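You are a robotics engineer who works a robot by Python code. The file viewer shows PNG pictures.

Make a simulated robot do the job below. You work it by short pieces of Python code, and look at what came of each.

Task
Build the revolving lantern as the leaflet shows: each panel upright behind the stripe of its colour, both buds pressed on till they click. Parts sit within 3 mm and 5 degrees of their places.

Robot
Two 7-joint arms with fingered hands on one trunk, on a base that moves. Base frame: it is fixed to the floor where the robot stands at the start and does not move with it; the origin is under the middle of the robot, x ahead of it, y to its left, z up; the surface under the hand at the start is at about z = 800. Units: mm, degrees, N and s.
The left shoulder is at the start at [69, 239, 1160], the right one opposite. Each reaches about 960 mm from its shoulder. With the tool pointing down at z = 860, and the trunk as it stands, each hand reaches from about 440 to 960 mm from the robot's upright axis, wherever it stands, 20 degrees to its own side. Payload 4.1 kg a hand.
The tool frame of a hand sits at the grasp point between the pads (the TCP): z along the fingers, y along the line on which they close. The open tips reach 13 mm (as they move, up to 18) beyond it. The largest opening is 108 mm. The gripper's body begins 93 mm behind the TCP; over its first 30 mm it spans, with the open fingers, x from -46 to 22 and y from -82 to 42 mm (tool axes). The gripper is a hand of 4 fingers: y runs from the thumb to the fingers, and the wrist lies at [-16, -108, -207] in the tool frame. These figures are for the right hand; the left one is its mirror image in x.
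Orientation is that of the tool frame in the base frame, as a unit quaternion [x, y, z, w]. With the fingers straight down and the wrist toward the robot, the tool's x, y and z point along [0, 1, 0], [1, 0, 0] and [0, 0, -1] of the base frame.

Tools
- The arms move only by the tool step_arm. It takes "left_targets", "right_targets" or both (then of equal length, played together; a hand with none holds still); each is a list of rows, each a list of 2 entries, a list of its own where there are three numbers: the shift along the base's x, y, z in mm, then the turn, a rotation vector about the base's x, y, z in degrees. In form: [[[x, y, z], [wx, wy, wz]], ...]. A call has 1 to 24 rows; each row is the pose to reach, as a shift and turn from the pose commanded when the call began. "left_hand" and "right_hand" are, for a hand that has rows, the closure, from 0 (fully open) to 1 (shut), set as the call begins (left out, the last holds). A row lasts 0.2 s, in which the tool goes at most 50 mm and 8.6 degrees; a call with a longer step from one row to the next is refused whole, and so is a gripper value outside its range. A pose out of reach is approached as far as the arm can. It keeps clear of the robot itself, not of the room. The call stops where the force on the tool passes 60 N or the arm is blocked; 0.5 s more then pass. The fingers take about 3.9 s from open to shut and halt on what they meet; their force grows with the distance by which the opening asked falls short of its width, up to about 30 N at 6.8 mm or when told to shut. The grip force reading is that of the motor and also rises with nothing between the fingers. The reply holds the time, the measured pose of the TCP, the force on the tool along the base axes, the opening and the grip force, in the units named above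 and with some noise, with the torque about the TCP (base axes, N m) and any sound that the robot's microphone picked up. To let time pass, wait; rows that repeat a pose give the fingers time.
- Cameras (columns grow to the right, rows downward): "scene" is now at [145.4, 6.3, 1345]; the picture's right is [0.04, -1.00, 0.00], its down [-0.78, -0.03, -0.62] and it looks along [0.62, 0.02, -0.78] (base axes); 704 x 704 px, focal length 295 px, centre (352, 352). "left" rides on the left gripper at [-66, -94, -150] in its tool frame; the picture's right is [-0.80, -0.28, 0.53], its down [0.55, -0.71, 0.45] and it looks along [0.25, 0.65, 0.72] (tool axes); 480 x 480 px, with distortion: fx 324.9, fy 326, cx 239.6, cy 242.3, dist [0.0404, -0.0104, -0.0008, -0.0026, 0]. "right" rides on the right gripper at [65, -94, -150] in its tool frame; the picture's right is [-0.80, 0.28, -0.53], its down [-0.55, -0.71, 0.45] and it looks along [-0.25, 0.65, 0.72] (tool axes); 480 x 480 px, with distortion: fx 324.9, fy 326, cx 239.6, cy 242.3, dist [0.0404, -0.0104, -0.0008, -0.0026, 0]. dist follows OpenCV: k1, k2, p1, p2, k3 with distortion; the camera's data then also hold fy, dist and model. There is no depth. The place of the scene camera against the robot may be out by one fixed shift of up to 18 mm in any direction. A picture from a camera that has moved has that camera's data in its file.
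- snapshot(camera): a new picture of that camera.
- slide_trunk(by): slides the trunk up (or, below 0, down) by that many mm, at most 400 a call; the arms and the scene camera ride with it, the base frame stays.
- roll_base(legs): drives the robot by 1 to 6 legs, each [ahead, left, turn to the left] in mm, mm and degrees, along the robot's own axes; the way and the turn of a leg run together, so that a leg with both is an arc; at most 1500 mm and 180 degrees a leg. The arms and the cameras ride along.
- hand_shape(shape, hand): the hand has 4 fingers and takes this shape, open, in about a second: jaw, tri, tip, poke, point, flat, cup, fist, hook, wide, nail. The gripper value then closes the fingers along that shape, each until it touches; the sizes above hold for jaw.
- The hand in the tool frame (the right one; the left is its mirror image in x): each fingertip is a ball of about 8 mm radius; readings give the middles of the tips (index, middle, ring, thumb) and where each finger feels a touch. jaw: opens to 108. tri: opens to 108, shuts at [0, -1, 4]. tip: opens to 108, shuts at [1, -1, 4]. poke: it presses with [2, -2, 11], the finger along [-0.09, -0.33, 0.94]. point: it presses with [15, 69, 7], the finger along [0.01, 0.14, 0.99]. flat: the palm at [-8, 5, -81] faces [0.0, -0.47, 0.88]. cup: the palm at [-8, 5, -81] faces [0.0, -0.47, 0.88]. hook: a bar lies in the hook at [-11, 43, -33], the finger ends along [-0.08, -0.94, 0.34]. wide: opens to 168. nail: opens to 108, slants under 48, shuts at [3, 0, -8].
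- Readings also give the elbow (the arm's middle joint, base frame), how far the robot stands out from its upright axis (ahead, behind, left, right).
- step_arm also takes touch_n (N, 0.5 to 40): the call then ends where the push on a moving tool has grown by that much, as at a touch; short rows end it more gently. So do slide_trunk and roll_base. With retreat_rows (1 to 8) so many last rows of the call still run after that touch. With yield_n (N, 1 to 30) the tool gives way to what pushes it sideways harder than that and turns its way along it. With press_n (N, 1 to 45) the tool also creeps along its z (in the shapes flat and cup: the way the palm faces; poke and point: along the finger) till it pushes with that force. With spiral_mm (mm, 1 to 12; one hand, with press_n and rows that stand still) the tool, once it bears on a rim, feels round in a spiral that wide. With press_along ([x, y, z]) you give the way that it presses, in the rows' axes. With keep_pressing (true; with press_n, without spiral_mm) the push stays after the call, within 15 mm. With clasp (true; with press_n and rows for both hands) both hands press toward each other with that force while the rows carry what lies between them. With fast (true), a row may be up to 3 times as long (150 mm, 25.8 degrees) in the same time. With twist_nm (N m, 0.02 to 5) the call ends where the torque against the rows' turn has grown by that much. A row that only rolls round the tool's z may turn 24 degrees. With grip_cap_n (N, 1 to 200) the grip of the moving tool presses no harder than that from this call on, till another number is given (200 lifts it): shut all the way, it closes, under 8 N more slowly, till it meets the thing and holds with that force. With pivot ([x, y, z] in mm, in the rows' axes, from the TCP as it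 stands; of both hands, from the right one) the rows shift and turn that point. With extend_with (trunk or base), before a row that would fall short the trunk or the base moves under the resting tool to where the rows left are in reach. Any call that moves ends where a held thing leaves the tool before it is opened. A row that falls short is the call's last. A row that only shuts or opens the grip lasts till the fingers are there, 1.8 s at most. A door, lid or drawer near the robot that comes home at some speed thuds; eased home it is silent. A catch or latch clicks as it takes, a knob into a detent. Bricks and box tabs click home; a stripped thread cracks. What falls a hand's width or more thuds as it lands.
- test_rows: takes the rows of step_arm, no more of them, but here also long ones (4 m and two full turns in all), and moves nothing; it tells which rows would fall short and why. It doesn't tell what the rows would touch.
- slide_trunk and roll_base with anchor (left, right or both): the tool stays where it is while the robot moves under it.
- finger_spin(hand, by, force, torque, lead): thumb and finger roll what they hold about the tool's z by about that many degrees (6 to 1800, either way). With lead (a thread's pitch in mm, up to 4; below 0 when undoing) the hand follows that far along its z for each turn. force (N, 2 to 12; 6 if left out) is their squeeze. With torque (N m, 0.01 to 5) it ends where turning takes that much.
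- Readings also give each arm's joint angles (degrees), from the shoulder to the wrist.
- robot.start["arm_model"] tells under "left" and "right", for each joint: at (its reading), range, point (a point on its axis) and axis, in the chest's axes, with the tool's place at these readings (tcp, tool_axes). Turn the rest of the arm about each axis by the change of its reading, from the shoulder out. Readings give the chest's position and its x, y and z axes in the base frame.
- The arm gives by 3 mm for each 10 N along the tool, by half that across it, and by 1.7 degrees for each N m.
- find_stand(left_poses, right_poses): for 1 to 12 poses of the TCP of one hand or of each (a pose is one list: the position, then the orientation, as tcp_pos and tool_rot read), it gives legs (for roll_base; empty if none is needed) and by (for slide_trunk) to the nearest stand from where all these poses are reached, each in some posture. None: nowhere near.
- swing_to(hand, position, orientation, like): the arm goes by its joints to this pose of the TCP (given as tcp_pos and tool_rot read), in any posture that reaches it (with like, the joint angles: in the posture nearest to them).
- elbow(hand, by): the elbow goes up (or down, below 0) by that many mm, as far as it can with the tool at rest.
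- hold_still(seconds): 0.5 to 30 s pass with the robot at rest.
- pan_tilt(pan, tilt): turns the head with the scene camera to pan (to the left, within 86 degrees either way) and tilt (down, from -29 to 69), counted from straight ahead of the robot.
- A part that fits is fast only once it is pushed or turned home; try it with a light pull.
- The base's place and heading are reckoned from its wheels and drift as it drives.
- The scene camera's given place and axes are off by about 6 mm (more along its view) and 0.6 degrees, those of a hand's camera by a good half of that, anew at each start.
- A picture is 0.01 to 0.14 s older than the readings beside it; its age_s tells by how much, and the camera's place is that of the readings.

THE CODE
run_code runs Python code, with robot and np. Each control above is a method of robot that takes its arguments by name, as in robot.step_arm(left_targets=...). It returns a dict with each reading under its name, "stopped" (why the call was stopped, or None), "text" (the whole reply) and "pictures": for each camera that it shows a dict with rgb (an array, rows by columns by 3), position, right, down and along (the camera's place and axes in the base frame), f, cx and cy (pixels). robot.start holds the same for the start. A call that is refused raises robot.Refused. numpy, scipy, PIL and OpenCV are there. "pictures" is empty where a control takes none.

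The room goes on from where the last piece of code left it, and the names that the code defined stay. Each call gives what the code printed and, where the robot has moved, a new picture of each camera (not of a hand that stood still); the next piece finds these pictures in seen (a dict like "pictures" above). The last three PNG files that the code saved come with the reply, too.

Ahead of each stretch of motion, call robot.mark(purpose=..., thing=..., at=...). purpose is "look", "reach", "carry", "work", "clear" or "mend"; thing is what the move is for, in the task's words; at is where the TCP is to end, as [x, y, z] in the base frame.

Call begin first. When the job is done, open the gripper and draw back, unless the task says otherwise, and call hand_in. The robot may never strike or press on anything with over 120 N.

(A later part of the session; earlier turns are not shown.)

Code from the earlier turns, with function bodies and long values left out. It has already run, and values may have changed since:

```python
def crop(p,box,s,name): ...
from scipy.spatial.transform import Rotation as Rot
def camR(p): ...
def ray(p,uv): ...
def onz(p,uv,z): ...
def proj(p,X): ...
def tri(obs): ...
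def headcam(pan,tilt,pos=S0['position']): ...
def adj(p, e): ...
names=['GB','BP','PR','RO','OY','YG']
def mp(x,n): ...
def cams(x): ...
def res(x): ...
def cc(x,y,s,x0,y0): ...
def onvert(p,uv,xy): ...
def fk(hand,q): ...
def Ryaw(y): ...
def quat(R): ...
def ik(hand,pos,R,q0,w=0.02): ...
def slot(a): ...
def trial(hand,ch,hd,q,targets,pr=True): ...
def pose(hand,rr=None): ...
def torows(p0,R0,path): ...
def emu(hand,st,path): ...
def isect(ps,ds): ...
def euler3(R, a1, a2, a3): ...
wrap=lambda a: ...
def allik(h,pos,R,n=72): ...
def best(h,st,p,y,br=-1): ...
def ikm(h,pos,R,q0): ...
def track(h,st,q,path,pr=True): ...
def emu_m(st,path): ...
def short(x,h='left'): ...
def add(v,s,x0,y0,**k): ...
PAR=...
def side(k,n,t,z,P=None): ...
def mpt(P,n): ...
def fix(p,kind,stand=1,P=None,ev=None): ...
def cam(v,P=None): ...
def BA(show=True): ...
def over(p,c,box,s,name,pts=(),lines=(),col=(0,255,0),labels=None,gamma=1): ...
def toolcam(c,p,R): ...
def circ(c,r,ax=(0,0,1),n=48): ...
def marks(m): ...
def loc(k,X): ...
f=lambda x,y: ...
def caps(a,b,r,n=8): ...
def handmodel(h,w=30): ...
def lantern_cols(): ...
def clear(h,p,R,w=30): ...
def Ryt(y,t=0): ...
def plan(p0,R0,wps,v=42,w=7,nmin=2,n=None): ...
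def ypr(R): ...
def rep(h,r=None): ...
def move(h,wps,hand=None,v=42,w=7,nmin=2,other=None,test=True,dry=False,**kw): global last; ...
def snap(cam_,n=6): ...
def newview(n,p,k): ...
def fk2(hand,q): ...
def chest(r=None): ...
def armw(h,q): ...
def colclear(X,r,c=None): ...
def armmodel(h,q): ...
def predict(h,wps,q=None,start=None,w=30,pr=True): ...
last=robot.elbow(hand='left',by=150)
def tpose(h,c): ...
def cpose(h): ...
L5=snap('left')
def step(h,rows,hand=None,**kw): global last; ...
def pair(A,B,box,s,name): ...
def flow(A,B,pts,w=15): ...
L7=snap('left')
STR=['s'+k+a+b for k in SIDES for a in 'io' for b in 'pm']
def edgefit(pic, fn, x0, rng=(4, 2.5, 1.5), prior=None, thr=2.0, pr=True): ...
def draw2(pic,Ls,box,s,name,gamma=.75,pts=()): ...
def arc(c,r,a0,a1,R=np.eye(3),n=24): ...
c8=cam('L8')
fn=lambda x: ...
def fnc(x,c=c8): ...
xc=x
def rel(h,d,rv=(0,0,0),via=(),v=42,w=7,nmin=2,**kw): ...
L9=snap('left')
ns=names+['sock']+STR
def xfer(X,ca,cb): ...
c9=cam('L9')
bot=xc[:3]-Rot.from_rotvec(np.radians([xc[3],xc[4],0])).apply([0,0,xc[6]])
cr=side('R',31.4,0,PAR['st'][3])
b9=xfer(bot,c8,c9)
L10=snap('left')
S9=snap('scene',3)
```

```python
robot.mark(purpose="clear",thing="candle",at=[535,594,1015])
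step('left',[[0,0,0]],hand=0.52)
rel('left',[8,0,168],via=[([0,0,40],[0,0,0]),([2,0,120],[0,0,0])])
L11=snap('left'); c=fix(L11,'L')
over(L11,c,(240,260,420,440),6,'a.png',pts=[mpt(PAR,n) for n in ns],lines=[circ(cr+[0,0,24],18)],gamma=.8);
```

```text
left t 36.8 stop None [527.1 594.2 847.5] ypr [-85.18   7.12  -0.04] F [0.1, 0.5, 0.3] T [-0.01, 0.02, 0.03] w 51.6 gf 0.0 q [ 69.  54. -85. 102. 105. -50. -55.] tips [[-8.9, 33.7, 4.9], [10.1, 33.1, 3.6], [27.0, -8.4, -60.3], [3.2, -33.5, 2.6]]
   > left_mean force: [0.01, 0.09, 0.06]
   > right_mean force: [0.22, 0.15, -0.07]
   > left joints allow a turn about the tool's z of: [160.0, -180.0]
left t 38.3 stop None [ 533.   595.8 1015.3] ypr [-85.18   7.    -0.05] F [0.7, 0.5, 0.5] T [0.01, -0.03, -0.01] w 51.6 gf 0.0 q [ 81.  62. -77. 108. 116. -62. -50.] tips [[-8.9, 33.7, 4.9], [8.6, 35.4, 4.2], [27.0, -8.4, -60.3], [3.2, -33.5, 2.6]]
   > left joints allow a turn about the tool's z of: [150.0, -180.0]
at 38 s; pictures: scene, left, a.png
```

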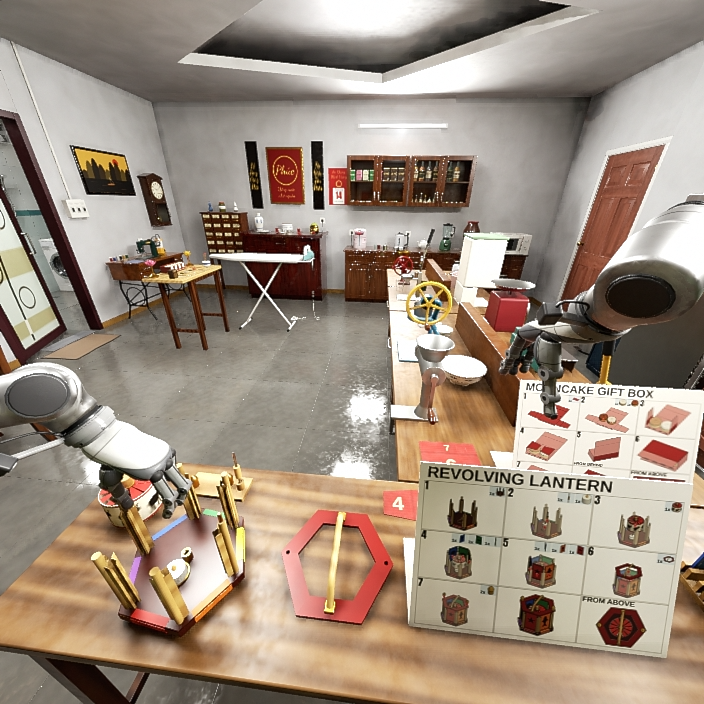

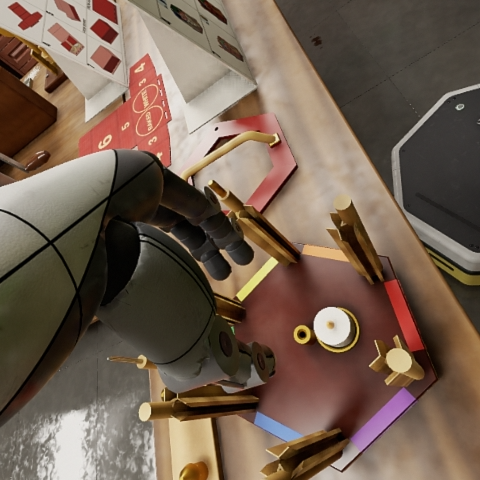

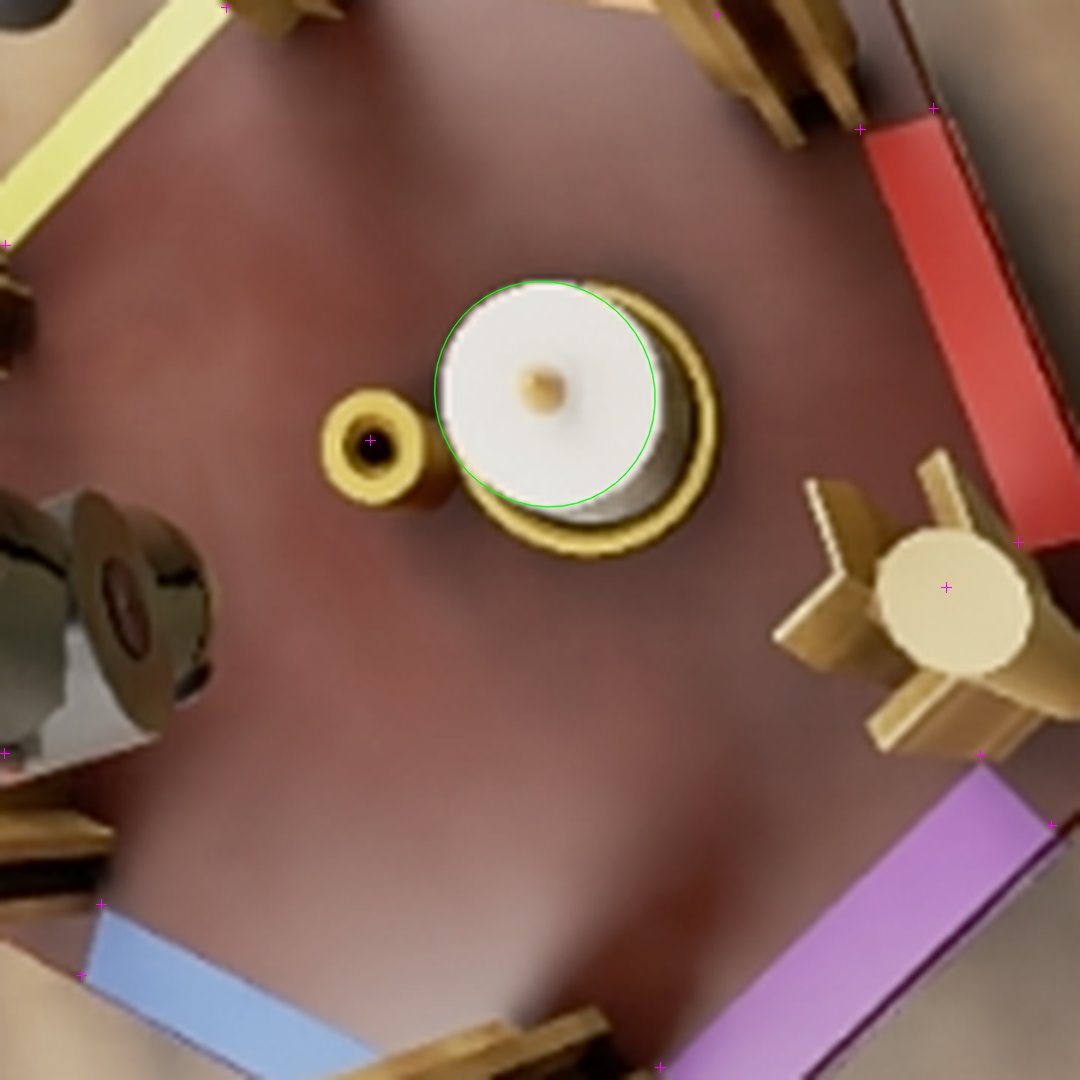

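```python
c8=cam('L8')
for n,u,z in[('needle',(68,146),934),('sleeve',(310,161),887.5),('holder',(523,170),835)]: print(n,onz(c8,cc(*u,6,60,340),z))
print(onz(fix(L7,'L'),(335.5,166),887.5))
sl=tri([(c8,cc(310,161,6,60,340)),(fix(L7,'L'),(335.5,166))]); print(sl); sl=sl[0]
robot.mark(purpose="reach",thing="spindle",at=[sl[0],sl[1],877])
predict('left',[([sl[0],sl[1],1010],Ryt(-55)),([sl[0],sl[1],875],Ryt(-55)),([sl[0],sl[1],1060],Ryt(-55)),([554,584,1060],Ryt(-55)),([554,584,888],Ryt(-55))])
move('left',[([640,572,1025],Ryt(-70,3)),([sl[0]-3,sl[1]+1,1000],Ryt(-56)),([sl[0],sl[1],950],Ryt(-55))],hand=0.68)
L12=snap('left'); newview('L12',L12,'L')
```

```text
needle [733.02 546.48 934.  ]
sleeve [731.86 547.19 887.5 ]
holder [731.52 546.65 835.  ]
[731.41 546.54 887.5 ]
(array([731.36, 546.98, 887.81]), [array([ 0.1, -0.4]), array([-1. ,  0.5])])
  pred [ 731.  547. 1010.] [ 84.  39. -78.  73. 112. -52. -32.] elbow [ 353.  729. 1268.] arm 182 hand 28 leaflet 425
  pred [731. 547. 875.] [ 74.  32. -80.  65. 109. -45. -40.] elbow [ 362.  706. 1188.] arm 69 hand 32 leaflet 401
  pred [ 731.  547. 1060.] [ 88.  41. -77.  74. 114. -55. -31.] elbow [ 351.  730. 1295.] arm 82 hand 39 leaflet 402
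  pred [ 554.  584. 1060.] [ 86.  68. -82. 116. 107. -44. -16.] elbow [ 206.  838. 1331.] arm 223 hand 71 leaflet 443
  pred [554. 584. 888.] [ 72.  60. -91. 110.  90. -30. -16.] elbow [ 232.  831. 1241.] arm 63 hand 21 leaflet 454
left t 40.4 stop None [733.  545.7 949.7] ypr [-54.72   0.     0.  ] F [-0.8, -0.6, 0.0] T [0.02, 0.03, 0.0] w 34.4 gf 0.0 q [ 80.  37. -81.  72. 110. -47. -34.] tips [[-9.2, 25.6, 4.3], [9.2, 25.2, 5.0], [27.0, -8.4, -60.3], [2.4, -26.2, 3.5]]
   > left joints allow a turn about the tool's z of: [30.0, -20.0]
at 40 s; pictures: scene, left
```

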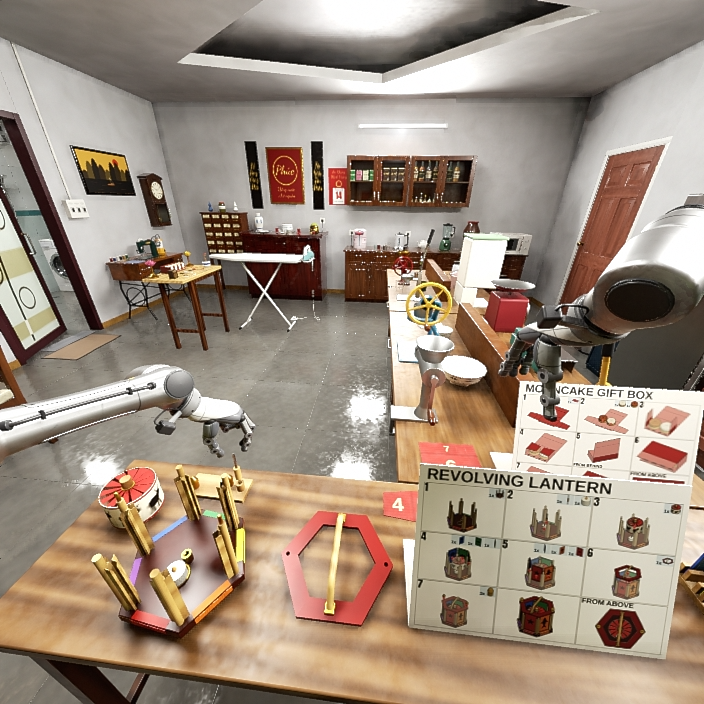

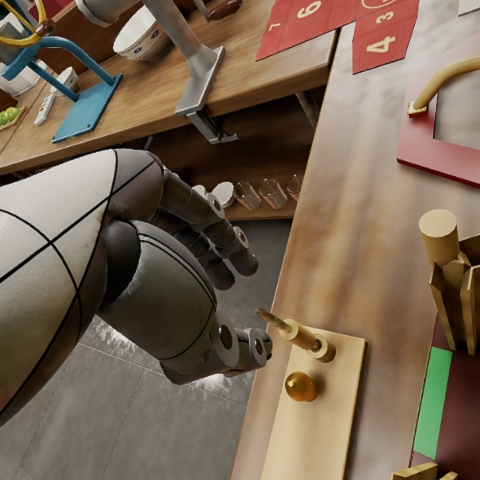

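```python
c=cam('L12'); p,R=tpose('left',L12)
over(L12,c,(200,200,480,480),5,'a.png',pts=[mpt(PAR,n) for n in ['YG','sGom','sGim','sGop','sGip']]+[p+R@t for t in last['left_fingertips']]+[p,p+R@[0,0,16],p+R@[0,0,62]],gamma=.8);
# spindle sizes from L5
c5=cam('L5'); nt,st_=PAR['p_needle'],PAR['p_sleeve']; ax=(nt-st_)/np.linalg.norm(nt-st_)
def sil(c,a,b,r,n=12):
    a=np.array(a,float);b=np.array(b,float); u=(b-a)/np.linalg.norm(b-a); v=c['position']-a; v=v-(v@u)*u; D=np.linalg.norm(v); v/=D; w=np.cross(u,v); cs=r/D; sn=np.sqrt(1-cs*cs)
    return [proj(c,np.linspace(a,b,n)+r*(cs*v+s*sn*w)) for s in(1,-1)]
def front(c,ctr,u,r,a0=-85,a1=85,n=20):
    v=c['position']-ctr; v=v-(v@u)*u; v/=np.linalg.norm(v); return proj(c,arc(ctr,r,a0,a1,np.c_[v,np.cross(u,v),u],n))
def spind(c,top,u,rs=7,ln=32,rn=2.5,up=(6,37),dn=None):
    return [front(c,top,u,rs,-140,140,30),front(c,top-ln*u,u,rs,-75,75)]+sil(c,top-2*u,top-(ln-2)*u,rs)+sil(c,top+up[0]*u,top+up[1]*u,rn)+(sil(c,top-dn[0]*u,top-dn[1]*u,rn) if dn else [])
U=lambda a,b:np.array([np.tan(np.radians(a)),np.tan(np.radians(b)),1])/np.linalg.norm([np.tan(np.radians(a)),np.tan(np.radians(b)),1])
fn=lambda x:spind(c5,np.array([x[0],x[1],st_[2]]),U(x[2],x[3]),x[4],x[5],x[6])
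x=edgefit(L5,fn,[*st_[:2],1,0,7,32,2.5]); draw2(L5,fn(x),(240,45,440,285),4,'b.png'); print(nt-st_,PAR['p_holder'],PAR['p_tFR'])
```

```text
fit [734.54 546.53  -1.03   0.48   7.49  35.85   2.84] +- [0.06 0.03 0.62 0.23 0.03 0.79 0.04] n 95 / 98 med 0.18 rms 0.30
[ 0.78 -0.1  46.42] [733.6  546.72 835.09] [701.93 532.48 811.01]
at 40 s; pictures: a.png, b.png
```

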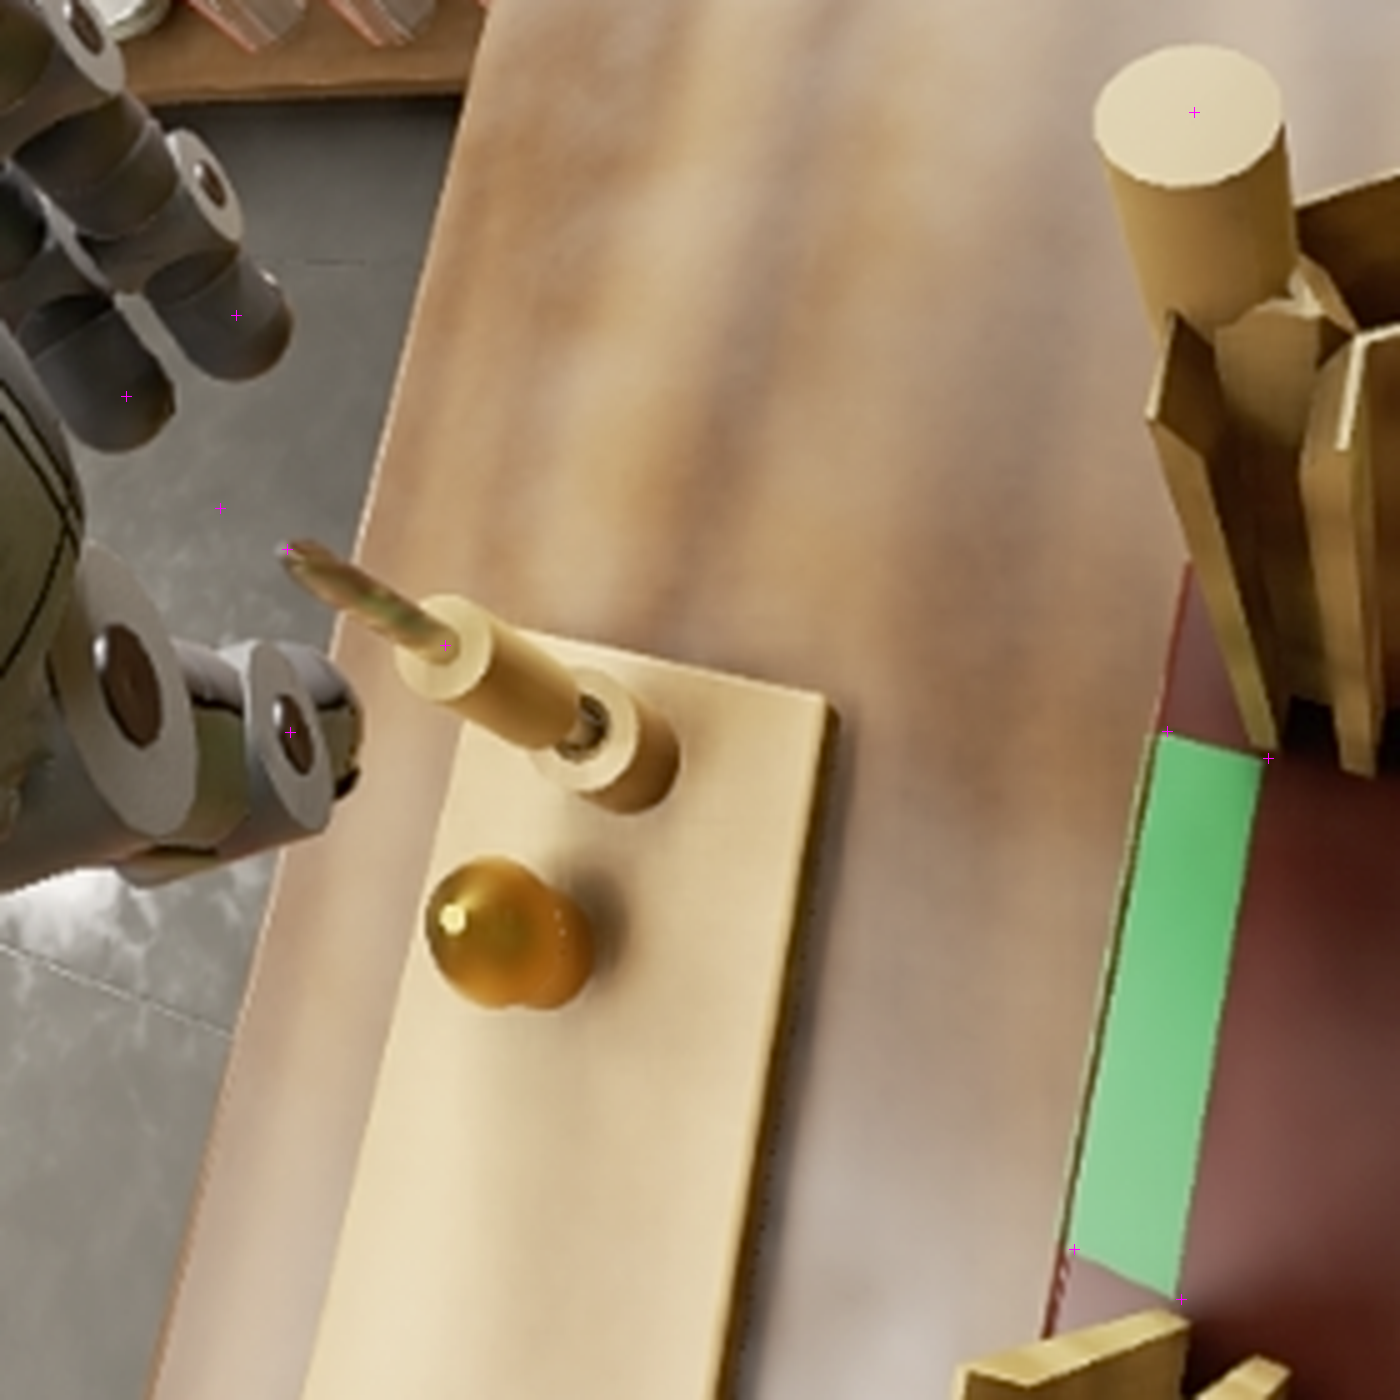

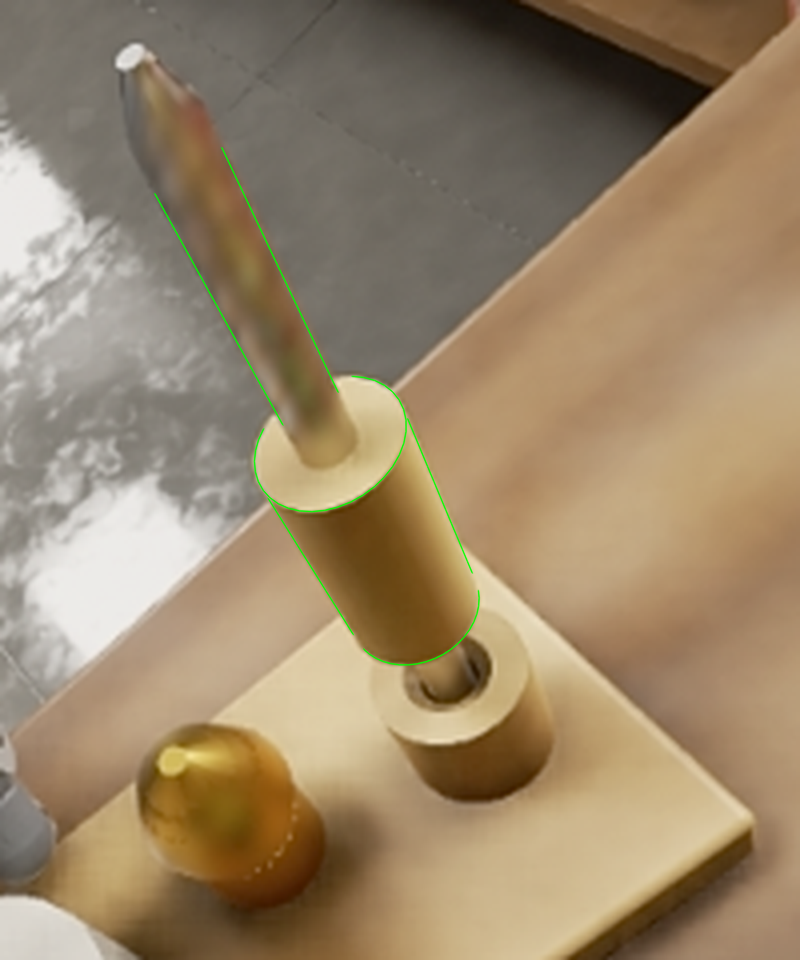

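```python
add('L12',5,200,200,YG=(1188,115),sGom=(1161,731),sGim=(1263,758),sGop=(1068,1251),sGip=(1174,1299))
d=R@[0,-1,0]
rel('left',[d[0],d[1],-73.5],v=20)
L13=snap('left'); c=fix(L13,'L'); p,R=tpose('left',L13)
over(L13,c,(170,220,350,400),5,'a.png',pts=[p+R@t for t in last['left_fingertips']],lines=[circ(p+R@[0,1,z],7.5) for z in(-11.5,23.5)],gamma=.8);
```

```text
left t 41.8 stop None [732.1 545.4 877.2] ypr [-54.72   0.     0.  ] F [0.4, -0.2, 0.4] T [0.02, 0.01, 0.01] w 34.4 gf 0.1 q [ 74.  32. -80.  66. 108. -44. -38.] tips [[-9.2, 25.6, 4.3], [9.2, 25.2, 5.0], [27.0, -8.4, -60.3], [2.4, -26.2, 3.5]]
   > left joints allow a turn about the tool's z of: [30.0, -10.0]
at 42 s; pictures: scene, left, a.png
```

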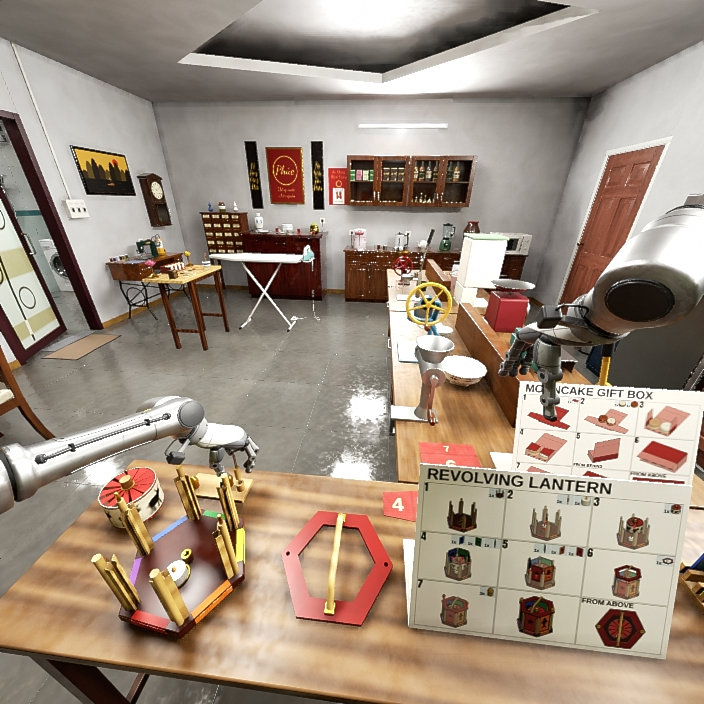

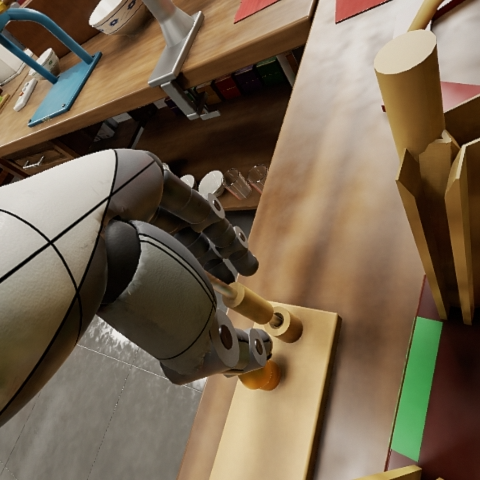

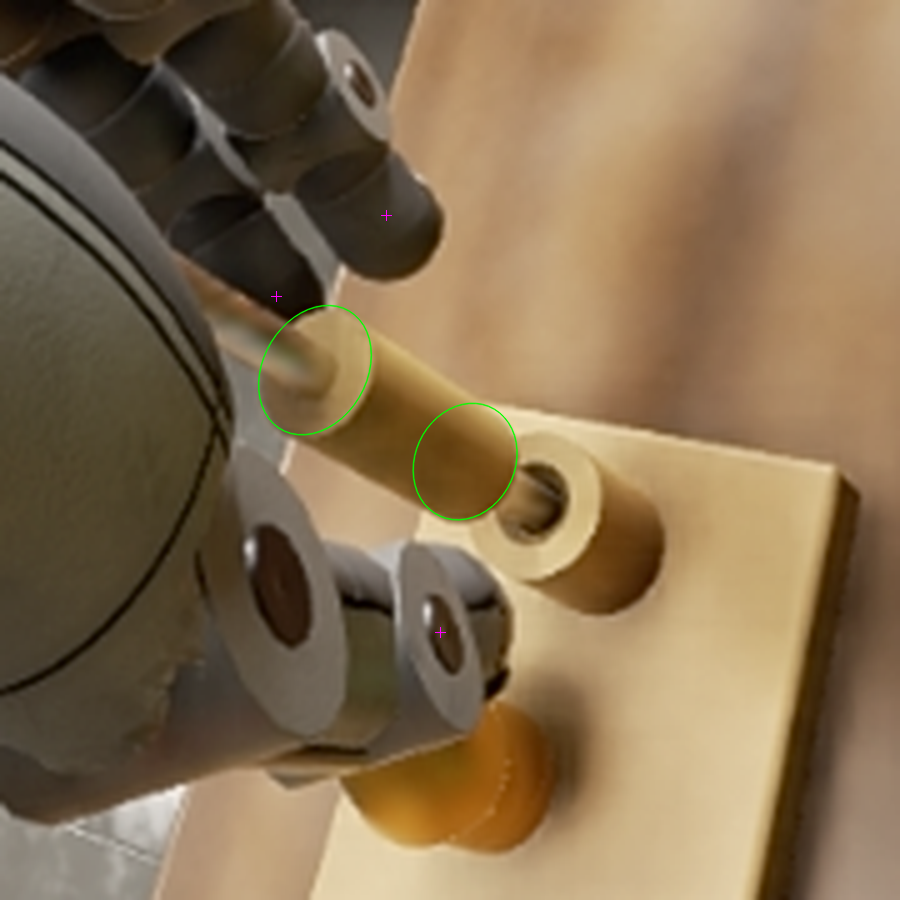

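```python
step('left',[[0,0,0]],hand=1.0,grip_cap_n=10)
L14=snap('left'); c=fix(L14,'L'); p,R=tpose('left',L14)
over(L14,c,(170,220,350,400),5,'a.png',pts=[p+R@t for t in last['left_fingertips']],lines=[circ(p+R@[0,1,z],7.5) for z in(-11.5,23.5)],gamma=.8);
```

```text
left t 43.9 stop None [731.9 545.5 877.2] ypr [-54.72   0.     0.  ] F [0.2, -0.6, 0.6] T [0.0, 0.03, 0.0] w 6.1 gf 7.8 q [ 74.  32. -80.  66. 107. -44. -38.] tips [[-10.1, 7.2, 4.3], [8.9, 8.5, 4.2], [26.8, -6.8, -65.7], [-0.8, -13.7, 2.7]]
   > left_mean force: [-0.19, 0.02, 0.23]
   > left_touch: [[-5.8, 2.3, 5.3], [5.4, 3.7, 4.7], -, [0.4, -7.9, 3.1]]
   > right_mean force: [-0.09, 0.06, 0.09]
   > left joints allow a turn about the tool's z of: [30.0, -10.0]
at 44 s; pictures: scene, left, a.png
```

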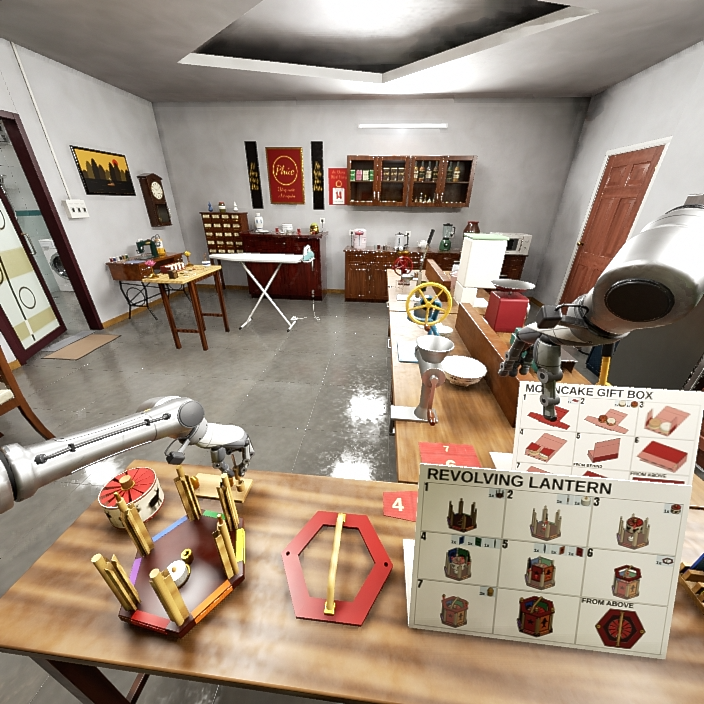

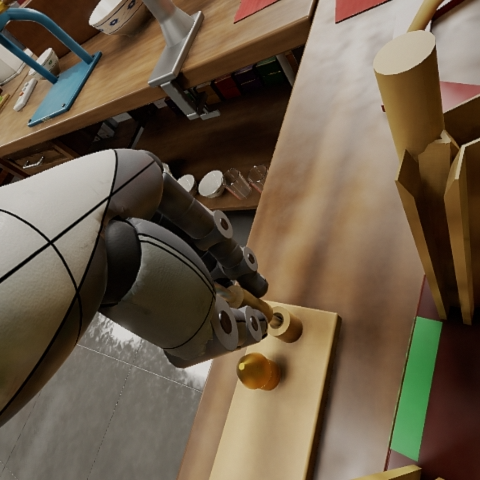

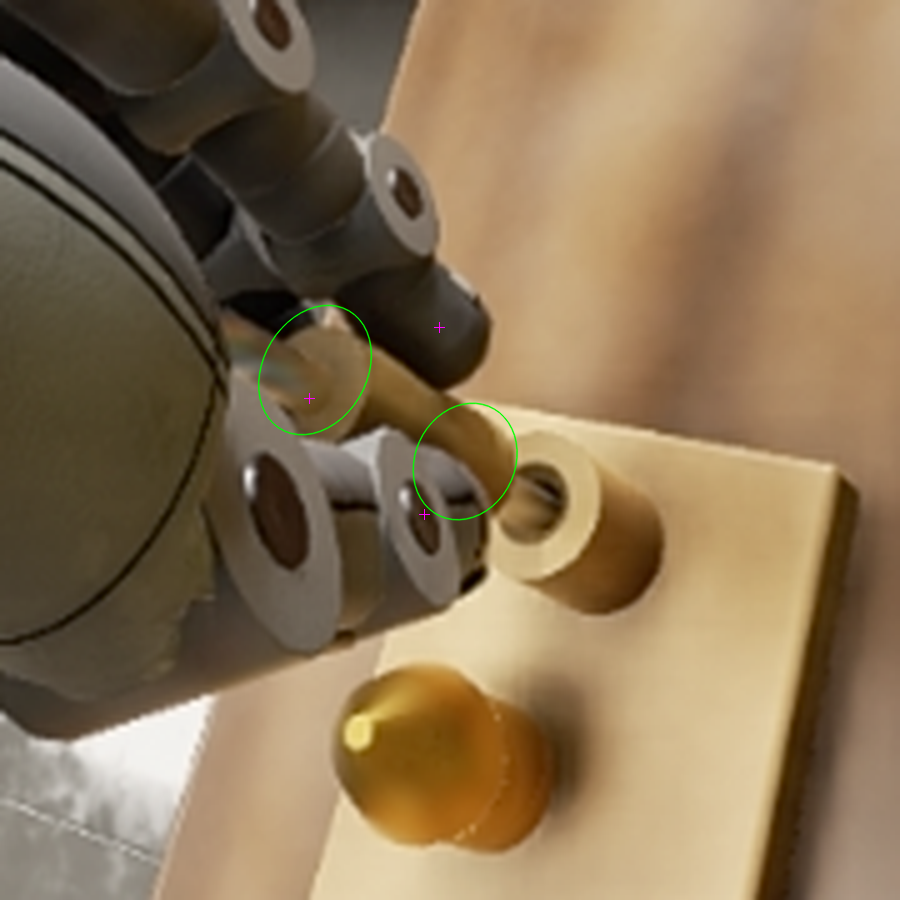

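```python
robot.mark(purpose="carry",thing="spindle",at=[554,584,888])
rel('left',[0,0,42],v=8)
L15=snap('left'); c=fix(L15,'L'); p,R=tpose('left',L15)
over(L15,c,(190,240,370,420),6,'a.png',pts=[p+R@[0,1,66]],lines=[circ(p+R@[0,1,z],7.5) for z in(-11.5,23.5)],gamma=.8);
S10=snap('scene'); over(S10,fix(S10,'S'),(190,400,290,510),10,'b.png',pts=[p+R@[0,1,66]]);
```

```text
left t 46.0 stop None [733.2 546.5 919.2] ypr [-54.72   0.     0.  ] F [0.3, -0.1, -0.6] T [0.01, 0.04, -0.02] w 4.8 gf 9.9 q [ 77.  35. -80.  70. 108. -46. -35.] tips [[-10.0, 6.4, 5.3], [10.3, 9.4, 4.1], [27.6, -5.0, -71.1], [-0.2, -13.3, 2.7]]
   > left_touch: [[-5.7, 3.6, 4.4], [7.0, 4.7, 4.2], -, [-0.2, -7.3, 2.4]]
   > left joints allow a turn about the tool's z of: [30.0, -10.0]
at 46 s; pictures: scene, left, a.png, b.png
```

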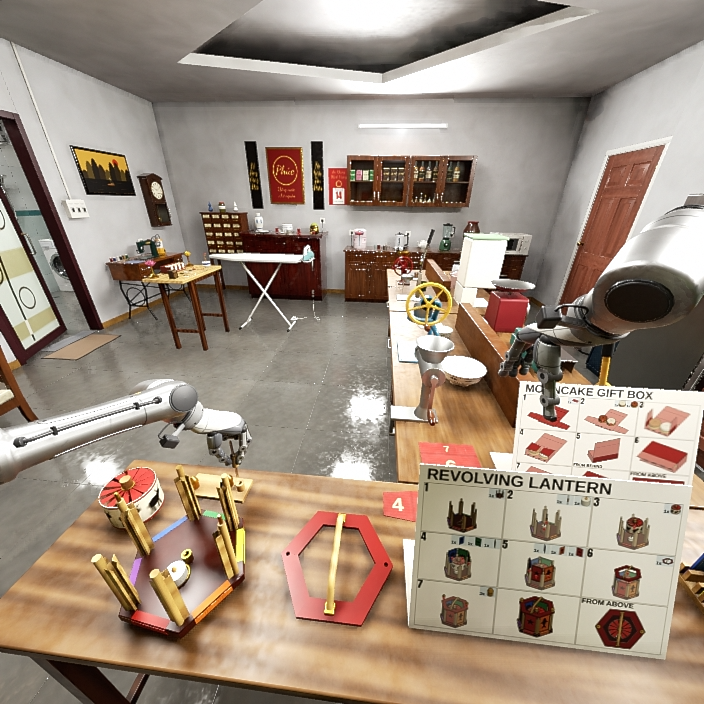

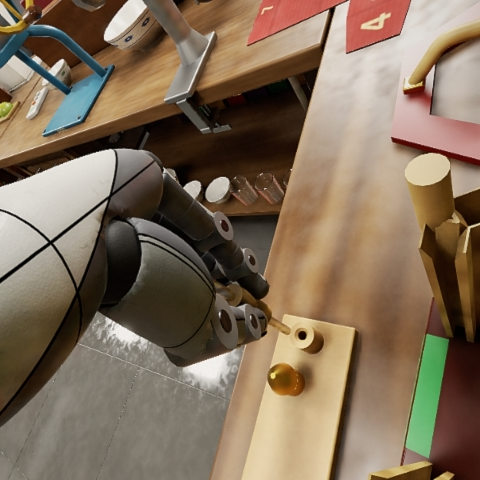

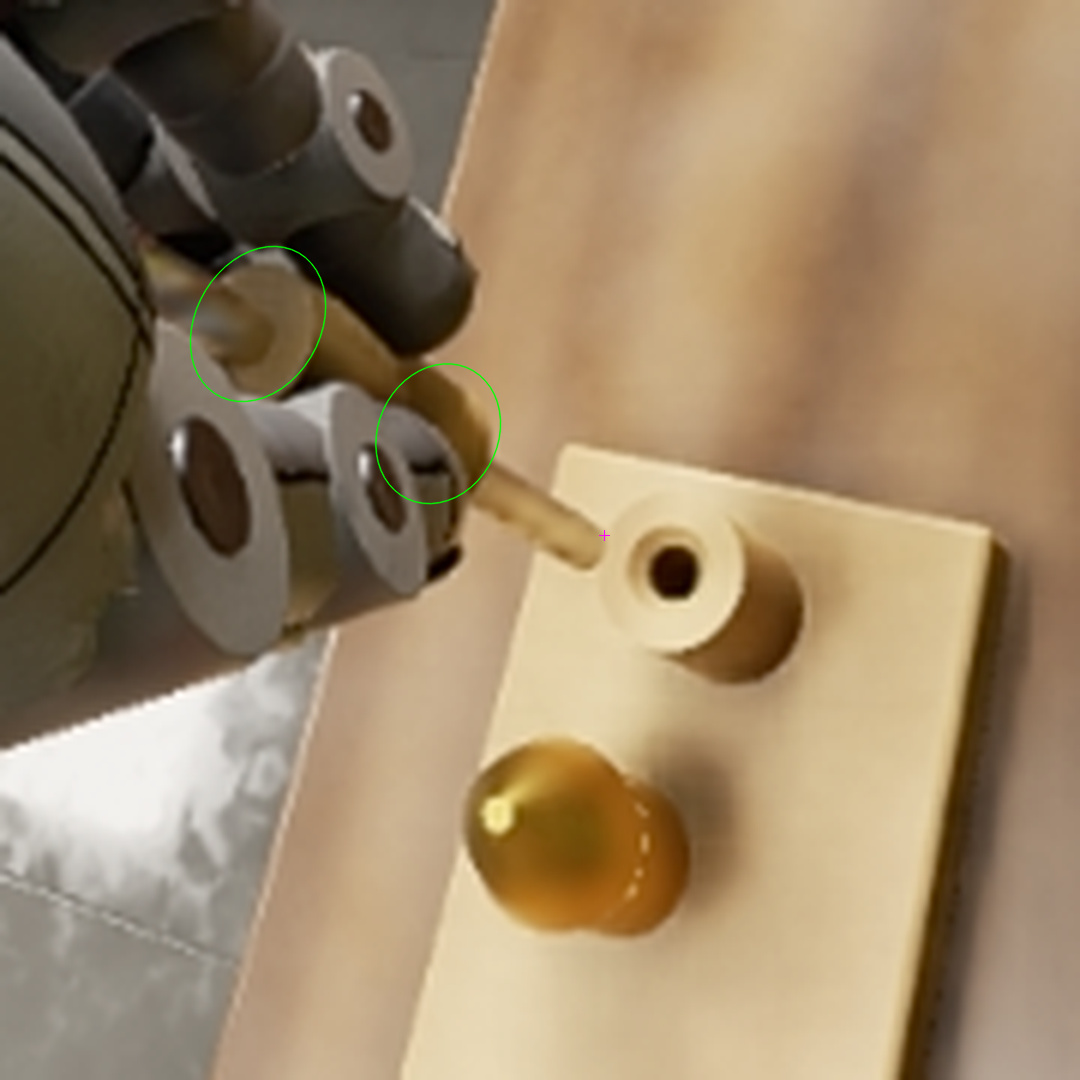

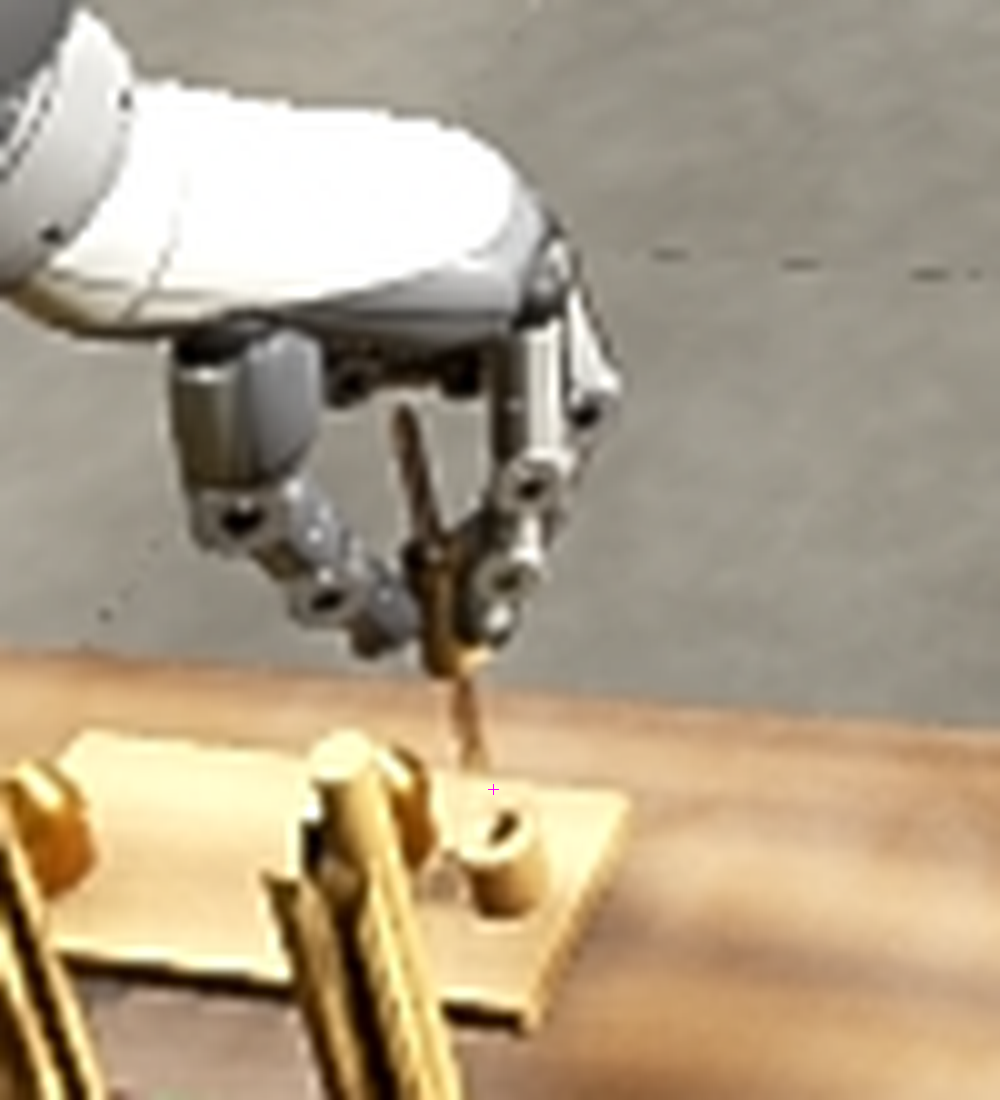

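```python
sk=mpt(PAR,'sock'); o=Ryt(-55)@[0.5,-1.5,0]; t=np.array([sk[0]-o[0],sk[1]-o[1],0])
move('left',[([725,548,990],Ryt(-55)),([645,566,1030],Ryt(-55)),(t+[2,0,1000],Ryt(-55)),(t+[0,0,924],Ryt(-55))])
L16=snap('left'); newview('L16',L16,'L'); c=cam('L16'); p,R=tpose('left',L16)
over(L16,c,(160,160,480,480),4.5,'a.png',pts=[mpt(PAR,n) for n in ns],gamma=.8);
S11=snap('scene'); crop(S11,(140,480,240,590),10,'b.png')
```

```text
left t 48.7 stop None [552.1 582.5 922.4] ypr [-55.31   0.     0.  ] F [0.4, -1.2, -0.3] T [0.0, -0.01, -0.02] w 5.0 gf 10.2 q [ 76.  62. -91. 114.  92. -32. -14.] tips [[-9.0, 6.2, 3.8], [10.3, 9.4, 4.1], [27.6, -5.0, -71.1], [-0.2, -13.3, 2.7]]
   > left_touch: [[-5.2, 3.3, 4.2], [6.0, 5.2, 4.0], -, [0.7, -7.6, 2.9]]
   > left joints allow a turn about the tool's z of: [170.0, 0.0]
at 49 s; pictures: scene, left, a.png, b.png
```

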